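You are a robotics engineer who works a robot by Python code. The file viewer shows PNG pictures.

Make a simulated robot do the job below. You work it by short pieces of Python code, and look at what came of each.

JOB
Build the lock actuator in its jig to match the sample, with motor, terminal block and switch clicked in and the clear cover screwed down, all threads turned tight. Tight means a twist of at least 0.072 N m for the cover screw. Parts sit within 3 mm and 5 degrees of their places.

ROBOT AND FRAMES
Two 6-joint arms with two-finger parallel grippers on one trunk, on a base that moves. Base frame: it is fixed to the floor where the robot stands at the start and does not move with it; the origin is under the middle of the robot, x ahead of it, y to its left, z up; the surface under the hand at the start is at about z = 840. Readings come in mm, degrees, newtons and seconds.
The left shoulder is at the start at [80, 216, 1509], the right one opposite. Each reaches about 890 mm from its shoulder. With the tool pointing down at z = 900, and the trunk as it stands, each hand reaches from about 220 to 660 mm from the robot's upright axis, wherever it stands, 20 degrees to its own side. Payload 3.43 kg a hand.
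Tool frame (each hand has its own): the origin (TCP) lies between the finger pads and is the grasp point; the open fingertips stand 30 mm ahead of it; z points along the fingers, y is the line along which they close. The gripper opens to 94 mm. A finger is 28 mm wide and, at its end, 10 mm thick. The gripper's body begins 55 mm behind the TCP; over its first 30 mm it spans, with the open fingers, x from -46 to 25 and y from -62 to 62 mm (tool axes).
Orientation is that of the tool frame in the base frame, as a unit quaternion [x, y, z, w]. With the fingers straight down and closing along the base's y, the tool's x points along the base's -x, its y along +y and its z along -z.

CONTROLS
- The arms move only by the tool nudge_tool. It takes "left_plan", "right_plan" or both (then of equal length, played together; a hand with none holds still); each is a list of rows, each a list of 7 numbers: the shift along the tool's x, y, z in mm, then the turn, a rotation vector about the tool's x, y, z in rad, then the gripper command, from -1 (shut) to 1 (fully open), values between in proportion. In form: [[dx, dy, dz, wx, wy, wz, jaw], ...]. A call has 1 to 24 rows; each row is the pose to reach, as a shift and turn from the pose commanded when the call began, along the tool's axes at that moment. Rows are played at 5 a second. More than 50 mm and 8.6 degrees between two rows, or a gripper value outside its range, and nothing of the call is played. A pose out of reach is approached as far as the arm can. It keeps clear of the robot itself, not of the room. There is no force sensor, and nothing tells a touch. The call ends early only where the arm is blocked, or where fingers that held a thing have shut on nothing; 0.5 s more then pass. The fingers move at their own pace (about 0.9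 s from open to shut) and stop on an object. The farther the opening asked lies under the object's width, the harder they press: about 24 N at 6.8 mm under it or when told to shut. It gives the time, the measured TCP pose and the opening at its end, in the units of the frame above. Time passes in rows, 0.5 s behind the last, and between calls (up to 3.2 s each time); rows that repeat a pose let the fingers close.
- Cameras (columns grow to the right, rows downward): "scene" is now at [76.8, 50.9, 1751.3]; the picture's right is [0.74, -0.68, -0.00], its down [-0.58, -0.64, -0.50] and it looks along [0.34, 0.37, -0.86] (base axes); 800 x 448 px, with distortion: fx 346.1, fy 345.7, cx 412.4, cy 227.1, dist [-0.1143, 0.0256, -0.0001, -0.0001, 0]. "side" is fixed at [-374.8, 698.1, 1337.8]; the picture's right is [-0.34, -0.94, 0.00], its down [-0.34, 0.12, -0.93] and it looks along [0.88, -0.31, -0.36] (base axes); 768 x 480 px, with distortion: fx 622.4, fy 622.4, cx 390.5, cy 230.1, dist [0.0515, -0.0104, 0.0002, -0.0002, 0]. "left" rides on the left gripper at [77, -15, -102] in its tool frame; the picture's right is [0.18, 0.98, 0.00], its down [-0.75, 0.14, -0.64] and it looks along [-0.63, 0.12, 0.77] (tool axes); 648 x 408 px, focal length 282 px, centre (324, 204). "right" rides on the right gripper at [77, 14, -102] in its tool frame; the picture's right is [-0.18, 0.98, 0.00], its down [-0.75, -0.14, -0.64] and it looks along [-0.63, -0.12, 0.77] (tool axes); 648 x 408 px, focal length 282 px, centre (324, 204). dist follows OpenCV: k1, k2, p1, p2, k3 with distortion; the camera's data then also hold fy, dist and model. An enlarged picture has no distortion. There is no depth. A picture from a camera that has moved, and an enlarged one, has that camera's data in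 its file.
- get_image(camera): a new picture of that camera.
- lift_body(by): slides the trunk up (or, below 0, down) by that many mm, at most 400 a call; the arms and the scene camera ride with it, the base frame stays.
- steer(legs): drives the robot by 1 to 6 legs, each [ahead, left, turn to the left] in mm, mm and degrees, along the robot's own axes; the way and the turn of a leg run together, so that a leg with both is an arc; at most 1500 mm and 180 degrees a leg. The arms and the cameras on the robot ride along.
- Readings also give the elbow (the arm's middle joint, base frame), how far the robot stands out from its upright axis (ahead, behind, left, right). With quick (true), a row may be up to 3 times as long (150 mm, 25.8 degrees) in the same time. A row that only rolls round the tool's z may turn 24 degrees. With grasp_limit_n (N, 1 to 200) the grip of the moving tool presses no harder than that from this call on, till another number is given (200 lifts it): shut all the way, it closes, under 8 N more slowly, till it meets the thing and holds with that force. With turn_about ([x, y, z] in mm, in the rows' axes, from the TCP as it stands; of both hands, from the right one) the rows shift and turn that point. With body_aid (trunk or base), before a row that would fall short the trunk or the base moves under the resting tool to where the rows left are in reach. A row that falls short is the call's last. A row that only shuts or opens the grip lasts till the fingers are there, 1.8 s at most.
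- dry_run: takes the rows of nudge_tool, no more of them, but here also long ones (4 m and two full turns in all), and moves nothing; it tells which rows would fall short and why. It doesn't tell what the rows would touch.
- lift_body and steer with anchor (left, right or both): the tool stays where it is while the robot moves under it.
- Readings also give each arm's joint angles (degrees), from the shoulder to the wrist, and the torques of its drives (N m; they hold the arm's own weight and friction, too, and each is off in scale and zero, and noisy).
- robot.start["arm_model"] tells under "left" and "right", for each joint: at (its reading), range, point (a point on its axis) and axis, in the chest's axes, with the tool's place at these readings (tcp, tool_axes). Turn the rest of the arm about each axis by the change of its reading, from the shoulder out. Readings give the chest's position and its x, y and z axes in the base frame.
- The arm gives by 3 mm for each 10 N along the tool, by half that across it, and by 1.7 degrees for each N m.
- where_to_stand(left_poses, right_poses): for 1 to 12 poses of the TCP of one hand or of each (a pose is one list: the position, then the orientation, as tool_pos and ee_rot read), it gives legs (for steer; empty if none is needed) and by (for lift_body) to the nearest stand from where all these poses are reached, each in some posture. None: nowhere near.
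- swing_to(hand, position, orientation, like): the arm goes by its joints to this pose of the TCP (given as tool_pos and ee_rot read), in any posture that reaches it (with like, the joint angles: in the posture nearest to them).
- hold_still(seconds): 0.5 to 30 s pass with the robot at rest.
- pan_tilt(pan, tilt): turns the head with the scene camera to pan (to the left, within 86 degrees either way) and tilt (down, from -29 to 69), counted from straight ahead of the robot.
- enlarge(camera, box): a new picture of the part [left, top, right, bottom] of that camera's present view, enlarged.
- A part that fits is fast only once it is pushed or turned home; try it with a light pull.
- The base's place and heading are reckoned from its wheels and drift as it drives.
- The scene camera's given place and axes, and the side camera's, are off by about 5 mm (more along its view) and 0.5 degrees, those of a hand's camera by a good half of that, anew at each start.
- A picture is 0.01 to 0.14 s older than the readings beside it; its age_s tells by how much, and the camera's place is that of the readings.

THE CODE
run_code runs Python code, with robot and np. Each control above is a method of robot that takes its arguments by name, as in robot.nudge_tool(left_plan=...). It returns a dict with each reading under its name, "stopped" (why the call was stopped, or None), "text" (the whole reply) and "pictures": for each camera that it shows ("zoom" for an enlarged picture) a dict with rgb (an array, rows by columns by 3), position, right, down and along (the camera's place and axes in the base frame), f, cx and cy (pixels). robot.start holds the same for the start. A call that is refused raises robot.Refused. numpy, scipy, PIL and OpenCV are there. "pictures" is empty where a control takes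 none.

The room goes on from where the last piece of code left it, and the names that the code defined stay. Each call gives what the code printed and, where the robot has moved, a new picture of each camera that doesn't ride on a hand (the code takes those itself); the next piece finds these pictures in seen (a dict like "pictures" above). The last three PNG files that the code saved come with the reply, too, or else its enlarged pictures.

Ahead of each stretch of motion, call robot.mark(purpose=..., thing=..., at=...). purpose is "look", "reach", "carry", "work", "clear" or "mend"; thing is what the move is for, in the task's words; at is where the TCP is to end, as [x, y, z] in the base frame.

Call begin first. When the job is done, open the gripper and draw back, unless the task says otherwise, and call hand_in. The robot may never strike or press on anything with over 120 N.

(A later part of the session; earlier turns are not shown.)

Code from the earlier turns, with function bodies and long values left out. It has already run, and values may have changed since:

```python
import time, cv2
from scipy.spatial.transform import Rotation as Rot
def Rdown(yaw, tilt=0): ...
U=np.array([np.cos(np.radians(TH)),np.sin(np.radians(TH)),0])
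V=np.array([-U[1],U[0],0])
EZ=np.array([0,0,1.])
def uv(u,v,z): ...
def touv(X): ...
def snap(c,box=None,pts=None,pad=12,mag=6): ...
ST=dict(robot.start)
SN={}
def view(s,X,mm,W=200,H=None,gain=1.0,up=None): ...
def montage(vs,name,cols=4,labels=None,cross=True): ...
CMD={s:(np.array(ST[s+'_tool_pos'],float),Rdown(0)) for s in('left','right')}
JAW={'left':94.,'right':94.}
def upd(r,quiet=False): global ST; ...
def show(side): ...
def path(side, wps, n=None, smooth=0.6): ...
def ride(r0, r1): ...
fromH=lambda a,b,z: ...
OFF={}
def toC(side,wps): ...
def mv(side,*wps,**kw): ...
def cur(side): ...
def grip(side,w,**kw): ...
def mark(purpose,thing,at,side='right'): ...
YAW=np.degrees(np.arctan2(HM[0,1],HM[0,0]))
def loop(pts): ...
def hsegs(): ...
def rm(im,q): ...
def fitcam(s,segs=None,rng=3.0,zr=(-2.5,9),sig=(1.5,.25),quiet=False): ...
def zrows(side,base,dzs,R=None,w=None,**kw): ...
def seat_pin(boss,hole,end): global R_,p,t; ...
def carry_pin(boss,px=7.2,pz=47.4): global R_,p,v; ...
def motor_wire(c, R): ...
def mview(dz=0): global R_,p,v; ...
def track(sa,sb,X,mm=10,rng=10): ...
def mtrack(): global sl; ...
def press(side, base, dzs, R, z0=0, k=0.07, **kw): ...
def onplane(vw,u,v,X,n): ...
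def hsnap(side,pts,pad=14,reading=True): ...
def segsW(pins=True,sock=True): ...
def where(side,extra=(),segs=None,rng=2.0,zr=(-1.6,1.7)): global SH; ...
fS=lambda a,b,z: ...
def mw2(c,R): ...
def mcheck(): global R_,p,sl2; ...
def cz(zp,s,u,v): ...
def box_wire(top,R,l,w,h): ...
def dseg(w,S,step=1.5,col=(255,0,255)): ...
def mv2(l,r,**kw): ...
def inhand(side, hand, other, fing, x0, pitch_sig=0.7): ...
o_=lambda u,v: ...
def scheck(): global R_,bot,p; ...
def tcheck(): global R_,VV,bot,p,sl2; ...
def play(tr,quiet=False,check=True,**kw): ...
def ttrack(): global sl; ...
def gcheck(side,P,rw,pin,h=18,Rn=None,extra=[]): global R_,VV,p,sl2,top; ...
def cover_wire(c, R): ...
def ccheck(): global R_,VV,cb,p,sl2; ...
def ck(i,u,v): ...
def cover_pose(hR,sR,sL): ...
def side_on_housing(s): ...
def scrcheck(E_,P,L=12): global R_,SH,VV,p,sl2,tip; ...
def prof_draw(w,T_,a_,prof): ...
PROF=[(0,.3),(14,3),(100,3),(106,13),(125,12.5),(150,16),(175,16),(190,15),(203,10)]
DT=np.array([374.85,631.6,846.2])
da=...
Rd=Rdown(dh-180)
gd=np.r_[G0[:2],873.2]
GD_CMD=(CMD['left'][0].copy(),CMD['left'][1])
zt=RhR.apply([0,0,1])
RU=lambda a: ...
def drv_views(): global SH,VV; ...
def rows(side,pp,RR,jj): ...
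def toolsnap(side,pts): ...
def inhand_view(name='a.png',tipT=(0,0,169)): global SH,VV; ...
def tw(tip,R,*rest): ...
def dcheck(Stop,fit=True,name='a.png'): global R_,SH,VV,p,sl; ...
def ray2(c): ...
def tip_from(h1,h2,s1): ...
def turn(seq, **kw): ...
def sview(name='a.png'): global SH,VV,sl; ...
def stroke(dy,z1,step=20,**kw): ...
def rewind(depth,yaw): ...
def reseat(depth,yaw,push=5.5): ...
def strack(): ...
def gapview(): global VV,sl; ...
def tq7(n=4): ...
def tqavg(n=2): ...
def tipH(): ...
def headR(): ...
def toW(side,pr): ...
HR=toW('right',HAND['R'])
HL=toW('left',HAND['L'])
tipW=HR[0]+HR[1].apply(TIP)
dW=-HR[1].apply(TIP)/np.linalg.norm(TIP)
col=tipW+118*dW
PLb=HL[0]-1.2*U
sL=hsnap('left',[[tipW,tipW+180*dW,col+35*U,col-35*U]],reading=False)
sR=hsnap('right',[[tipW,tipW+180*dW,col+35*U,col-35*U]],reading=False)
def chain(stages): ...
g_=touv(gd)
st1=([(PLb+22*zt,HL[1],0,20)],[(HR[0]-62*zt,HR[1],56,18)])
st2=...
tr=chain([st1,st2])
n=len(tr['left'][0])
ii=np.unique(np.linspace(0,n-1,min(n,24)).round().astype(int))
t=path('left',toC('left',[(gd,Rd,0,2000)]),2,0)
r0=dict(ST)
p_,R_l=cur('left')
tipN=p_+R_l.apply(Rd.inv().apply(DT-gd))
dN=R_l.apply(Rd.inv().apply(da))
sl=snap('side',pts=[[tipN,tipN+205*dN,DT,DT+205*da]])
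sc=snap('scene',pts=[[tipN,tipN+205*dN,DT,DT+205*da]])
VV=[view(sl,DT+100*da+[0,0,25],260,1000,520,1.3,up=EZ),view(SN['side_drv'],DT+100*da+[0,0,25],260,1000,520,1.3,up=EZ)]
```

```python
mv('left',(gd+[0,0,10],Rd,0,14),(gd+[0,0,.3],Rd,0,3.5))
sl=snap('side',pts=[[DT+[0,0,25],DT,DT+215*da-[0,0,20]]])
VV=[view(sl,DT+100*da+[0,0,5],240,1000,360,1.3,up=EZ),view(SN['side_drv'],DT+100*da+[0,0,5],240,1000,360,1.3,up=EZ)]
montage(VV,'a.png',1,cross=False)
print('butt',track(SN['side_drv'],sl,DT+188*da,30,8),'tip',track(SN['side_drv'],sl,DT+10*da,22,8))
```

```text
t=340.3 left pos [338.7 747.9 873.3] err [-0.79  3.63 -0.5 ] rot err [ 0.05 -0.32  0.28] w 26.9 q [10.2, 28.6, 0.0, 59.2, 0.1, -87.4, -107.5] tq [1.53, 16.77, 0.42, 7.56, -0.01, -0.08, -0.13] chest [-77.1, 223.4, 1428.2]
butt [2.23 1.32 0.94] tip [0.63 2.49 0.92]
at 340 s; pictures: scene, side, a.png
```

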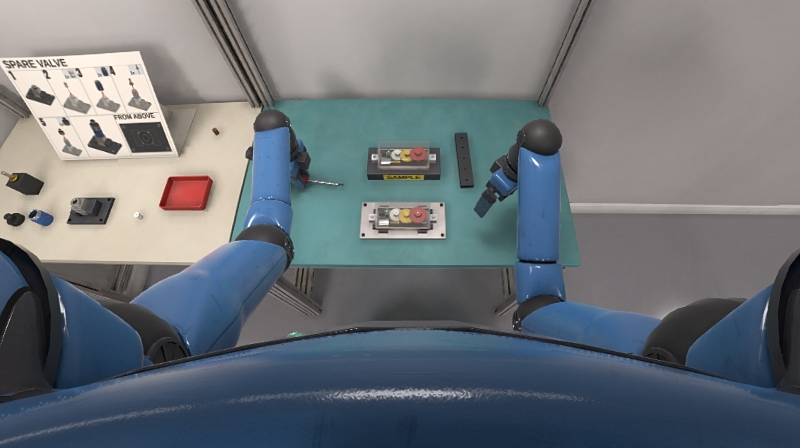

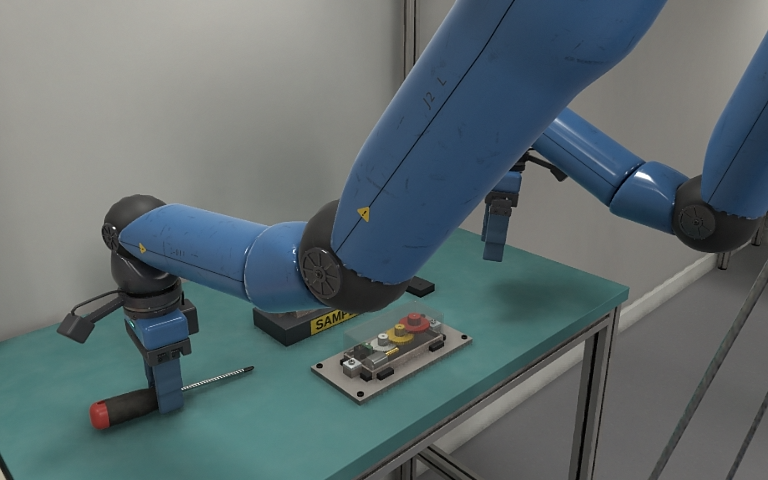

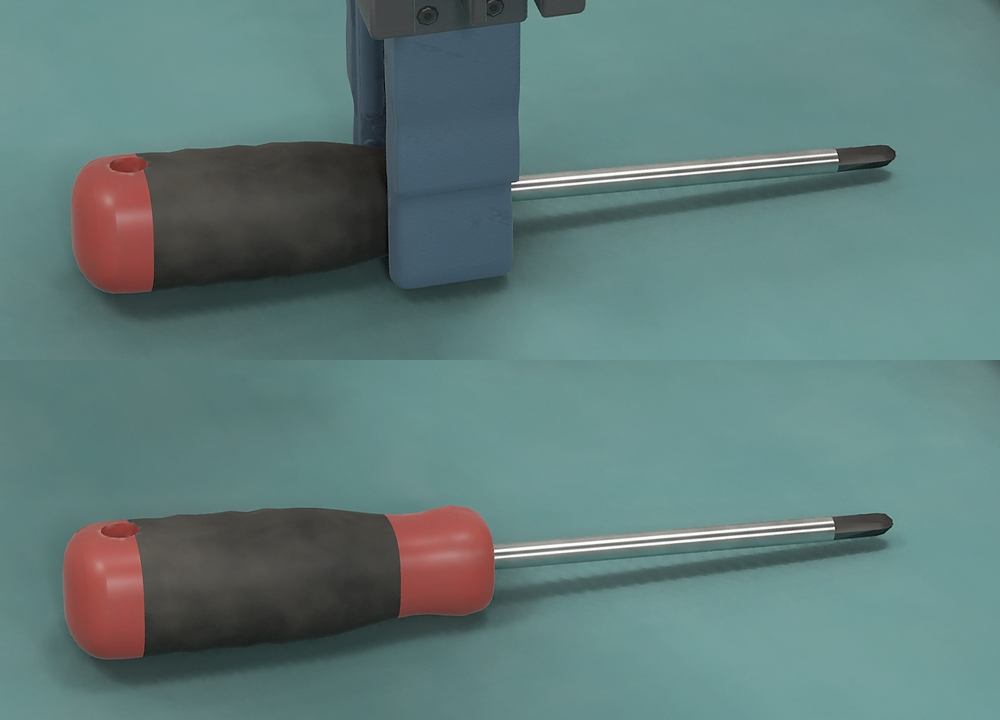

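```python
g0=gd-[0,0,1.0]-OFF['left'][0]; Rc=OFF['left'][1].inv()*Rd
play({'left':(np.array([g0]),Rot.concatenate([Rc]),np.array([0.]))})
mark('clear','screwdriver',gd+[0,0,110]-45*U,side='left')
seq=[(0,0,40),(0,0,52),(0,0,60),(0,0,64),(0,3,68),(0,14,74),(-2,34,80),(-12,60,88),(-26,85,94),(-39,103,94),(-45,110,94)]
play({'left':(np.array([g0+du*U+[0,0,dz] for du,dz,_ in seq]),Rot.concatenate([Rc]*len(seq)),np.array([w for *_,w in seq],float))})
sl=snap('side',pts=[[DT+[0,0,25],DT,DT+215*da-[0,0,20]]])
VV=[view(sl,DT+100*da+[0,0,5],240,1000,360,1.3,up=EZ),view(SN['side0'],DT+100*da+[0,0,5],240,1000,360,1.3,up=EZ)]
montage(VV,'a.png',1,cross=False)
print('butt',track(SN['side_drv'],sl,DT+188*da,30,8),'tip',track(SN['side_drv'],sl,DT+10*da,22,8))
```

```text
t=340.7 left pos [338.6 747.9 873.3] err [-0.89  3.63  0.8 ] rot err [ 0.07 -0.48  0.28] w 26.9 q [10.3, 28.5, 0.0, 59.2, 0.2, -87.3, -107.5] tq [1.1, 15.32, 0.48, 6.03, -0.02, -0.13, -0.12] chest [-77.1, 223.2, 1428.3]
t=344.4 left pos [296.9 729.7 982.1] err [-1.39  3.51 -0.4 ] rot err [ 0.02 -0.16  0.28] w 94.2 q [11.2, 21.8, 0.0, 89.6, 0.1, -111.3, -108.5] tq [1.22, 14.94, 0.53, 7.08, -0.06, -0.1, -0.1] chest [-77.1, 223.3, 1428.2]
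butt [2.16 0.82 0.94] tip [0.71 2.59 0.93]
at 344 s; pictures: scene, side, a.png
```

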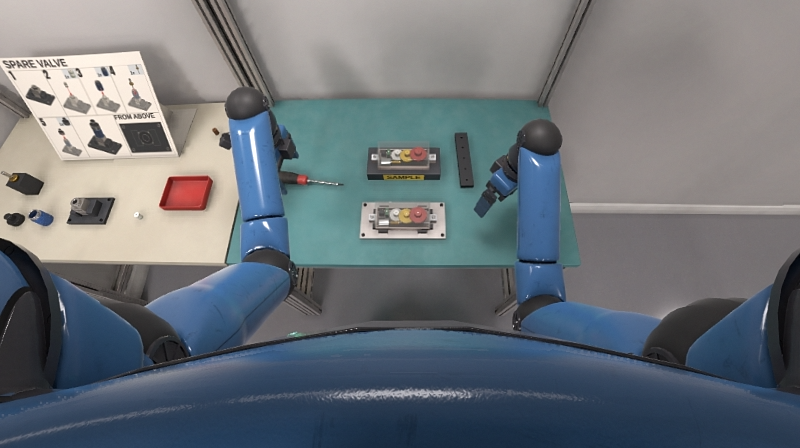

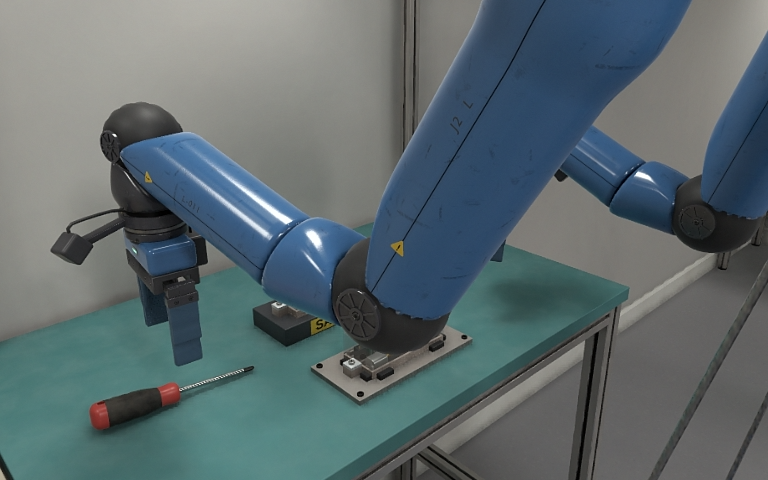

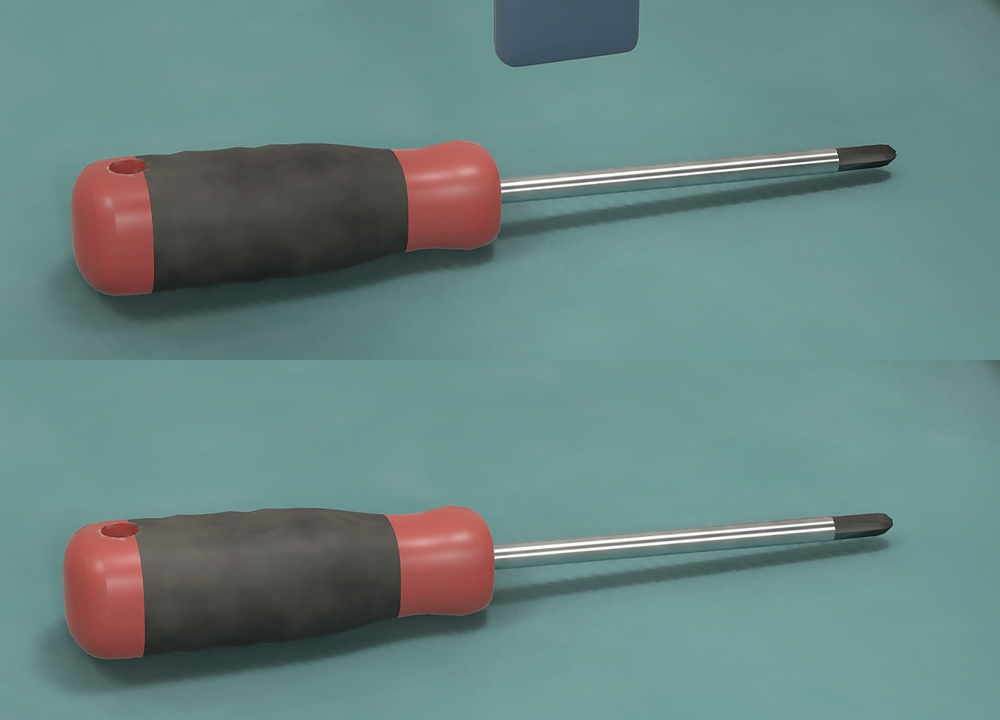

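```python
from PIL import Image
a=robot.enlarge(camera='scene',box=[354,133,454,189])['pictures']['zoom']['rgb']
b=robot.enlarge(camera='scene',box=[349,189,457,249])['pictures']['zoom']['rgb']
Image.fromarray(np.vstack([a,cv2.resize(b,(a.shape[1],a.shape[0]))])).resize((1200,1344),Image.LANCZOS).save('a.png')
sR=hsnap('right',[[fromH(a_,b_,z) for a_ in(-45,45) for b_ in(-100,100) for z in(-15,35)],[fS(a_,b_,z) for a_ in(-45,45) for b_ in(-100,100) for z in(-15,35)]],reading=False)
sl=snap('side',pts=[[fromH(a_,b_,z) for a_ in(-45,45) for b_ in(0,100) for z in(-15,35)],[fS(a_,b_,z) for a_ in(-45,45) for b_ in(30,100) for z in(-15,35)]])
VV=[view(sR,fromH(0,-10,10),170,750,560,1.3,up=EZ),view(sR,fS(0,-10,10),170,750,560,1.3,up=EZ),view(sl,fromH(0,75,2),70,750,560,1.3,up=EZ),view(SN['side0'],fS(0,75,2),70,750,560,1.3,up=EZ)]
montage(VV,'b.png',2,cross=False)
```

```text
at 344 s; pictures: a.png, b.png
```

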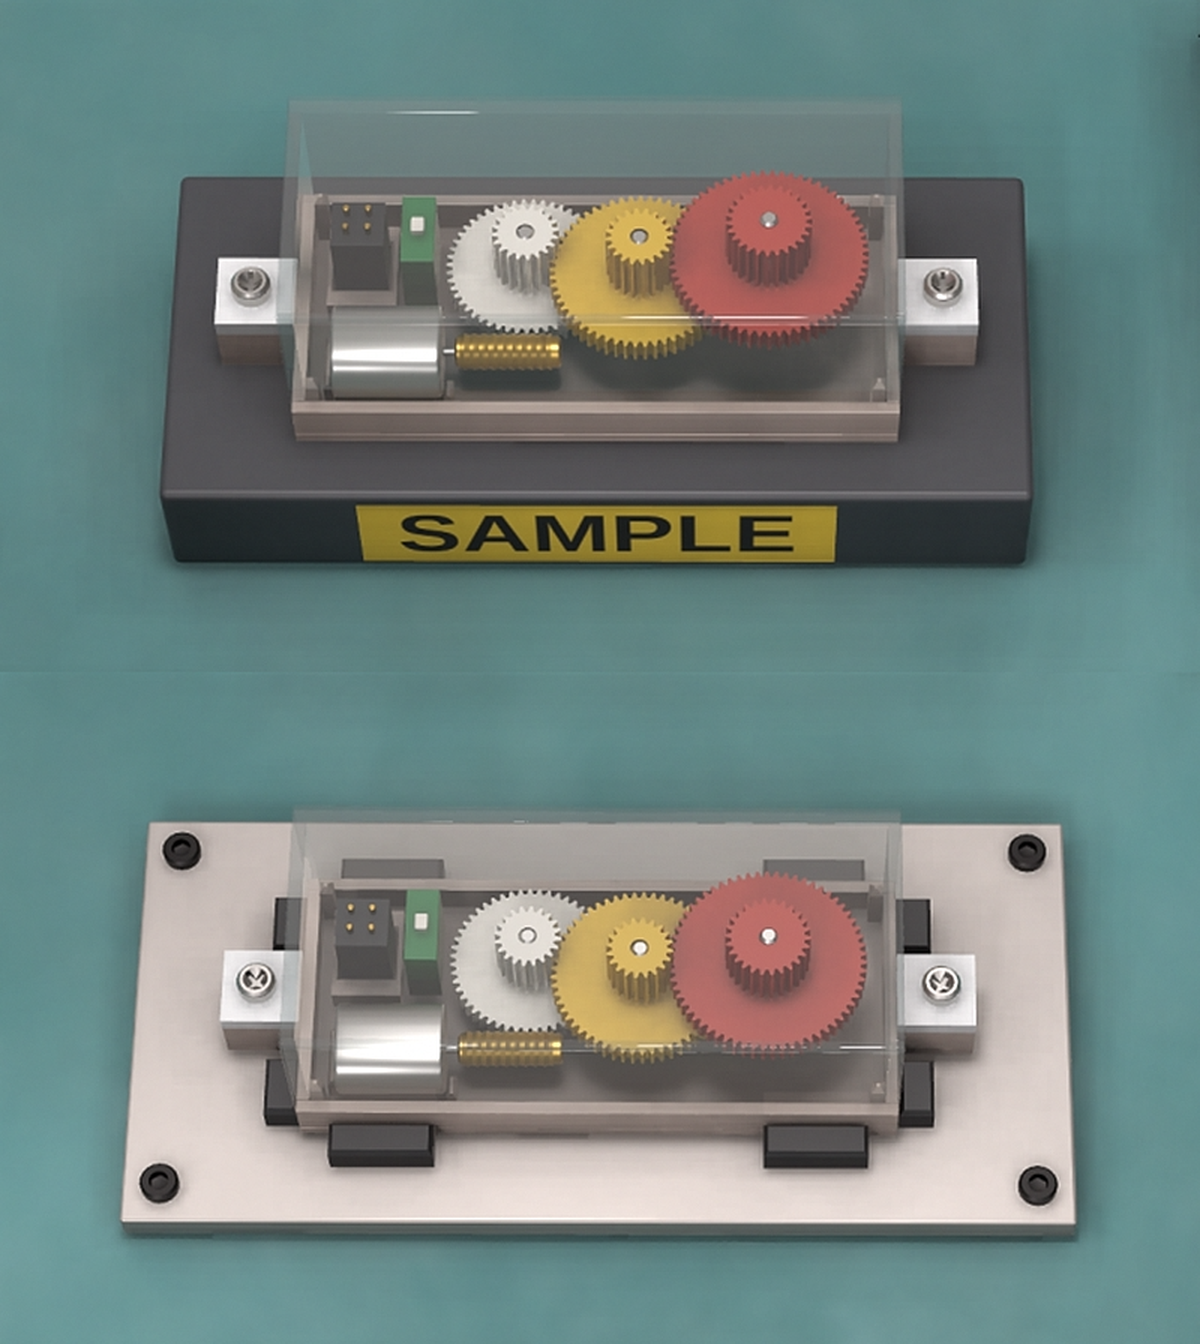

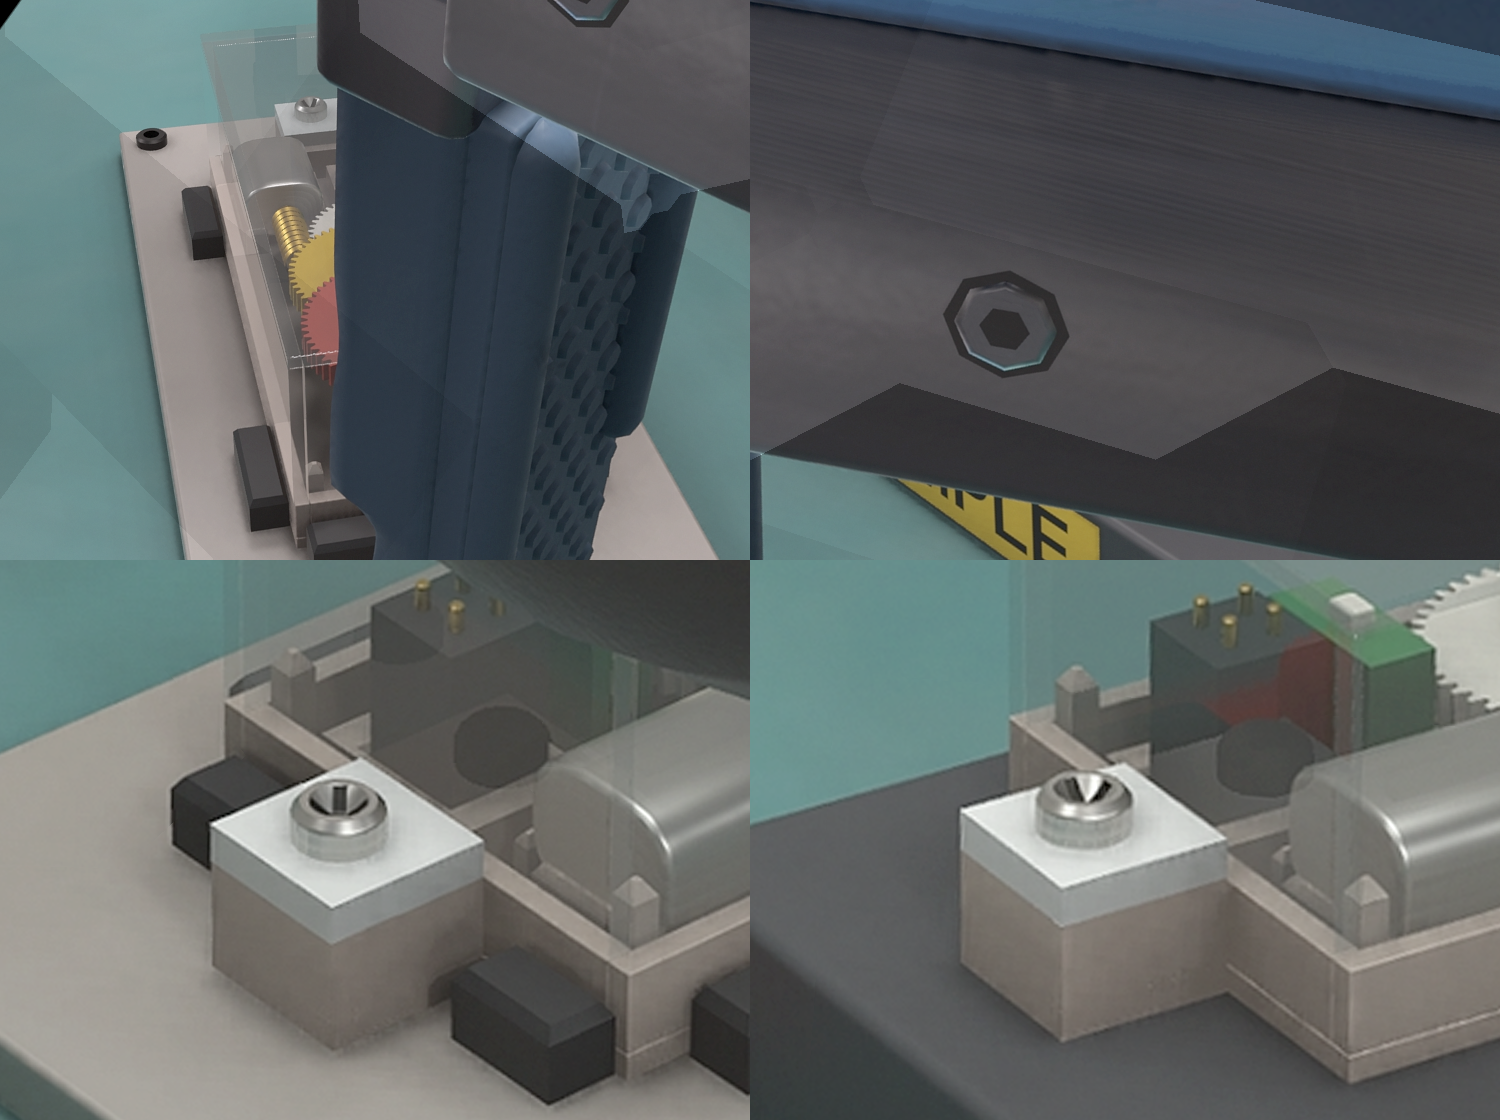

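Request:
hand_in()

```text
Handed in.
```

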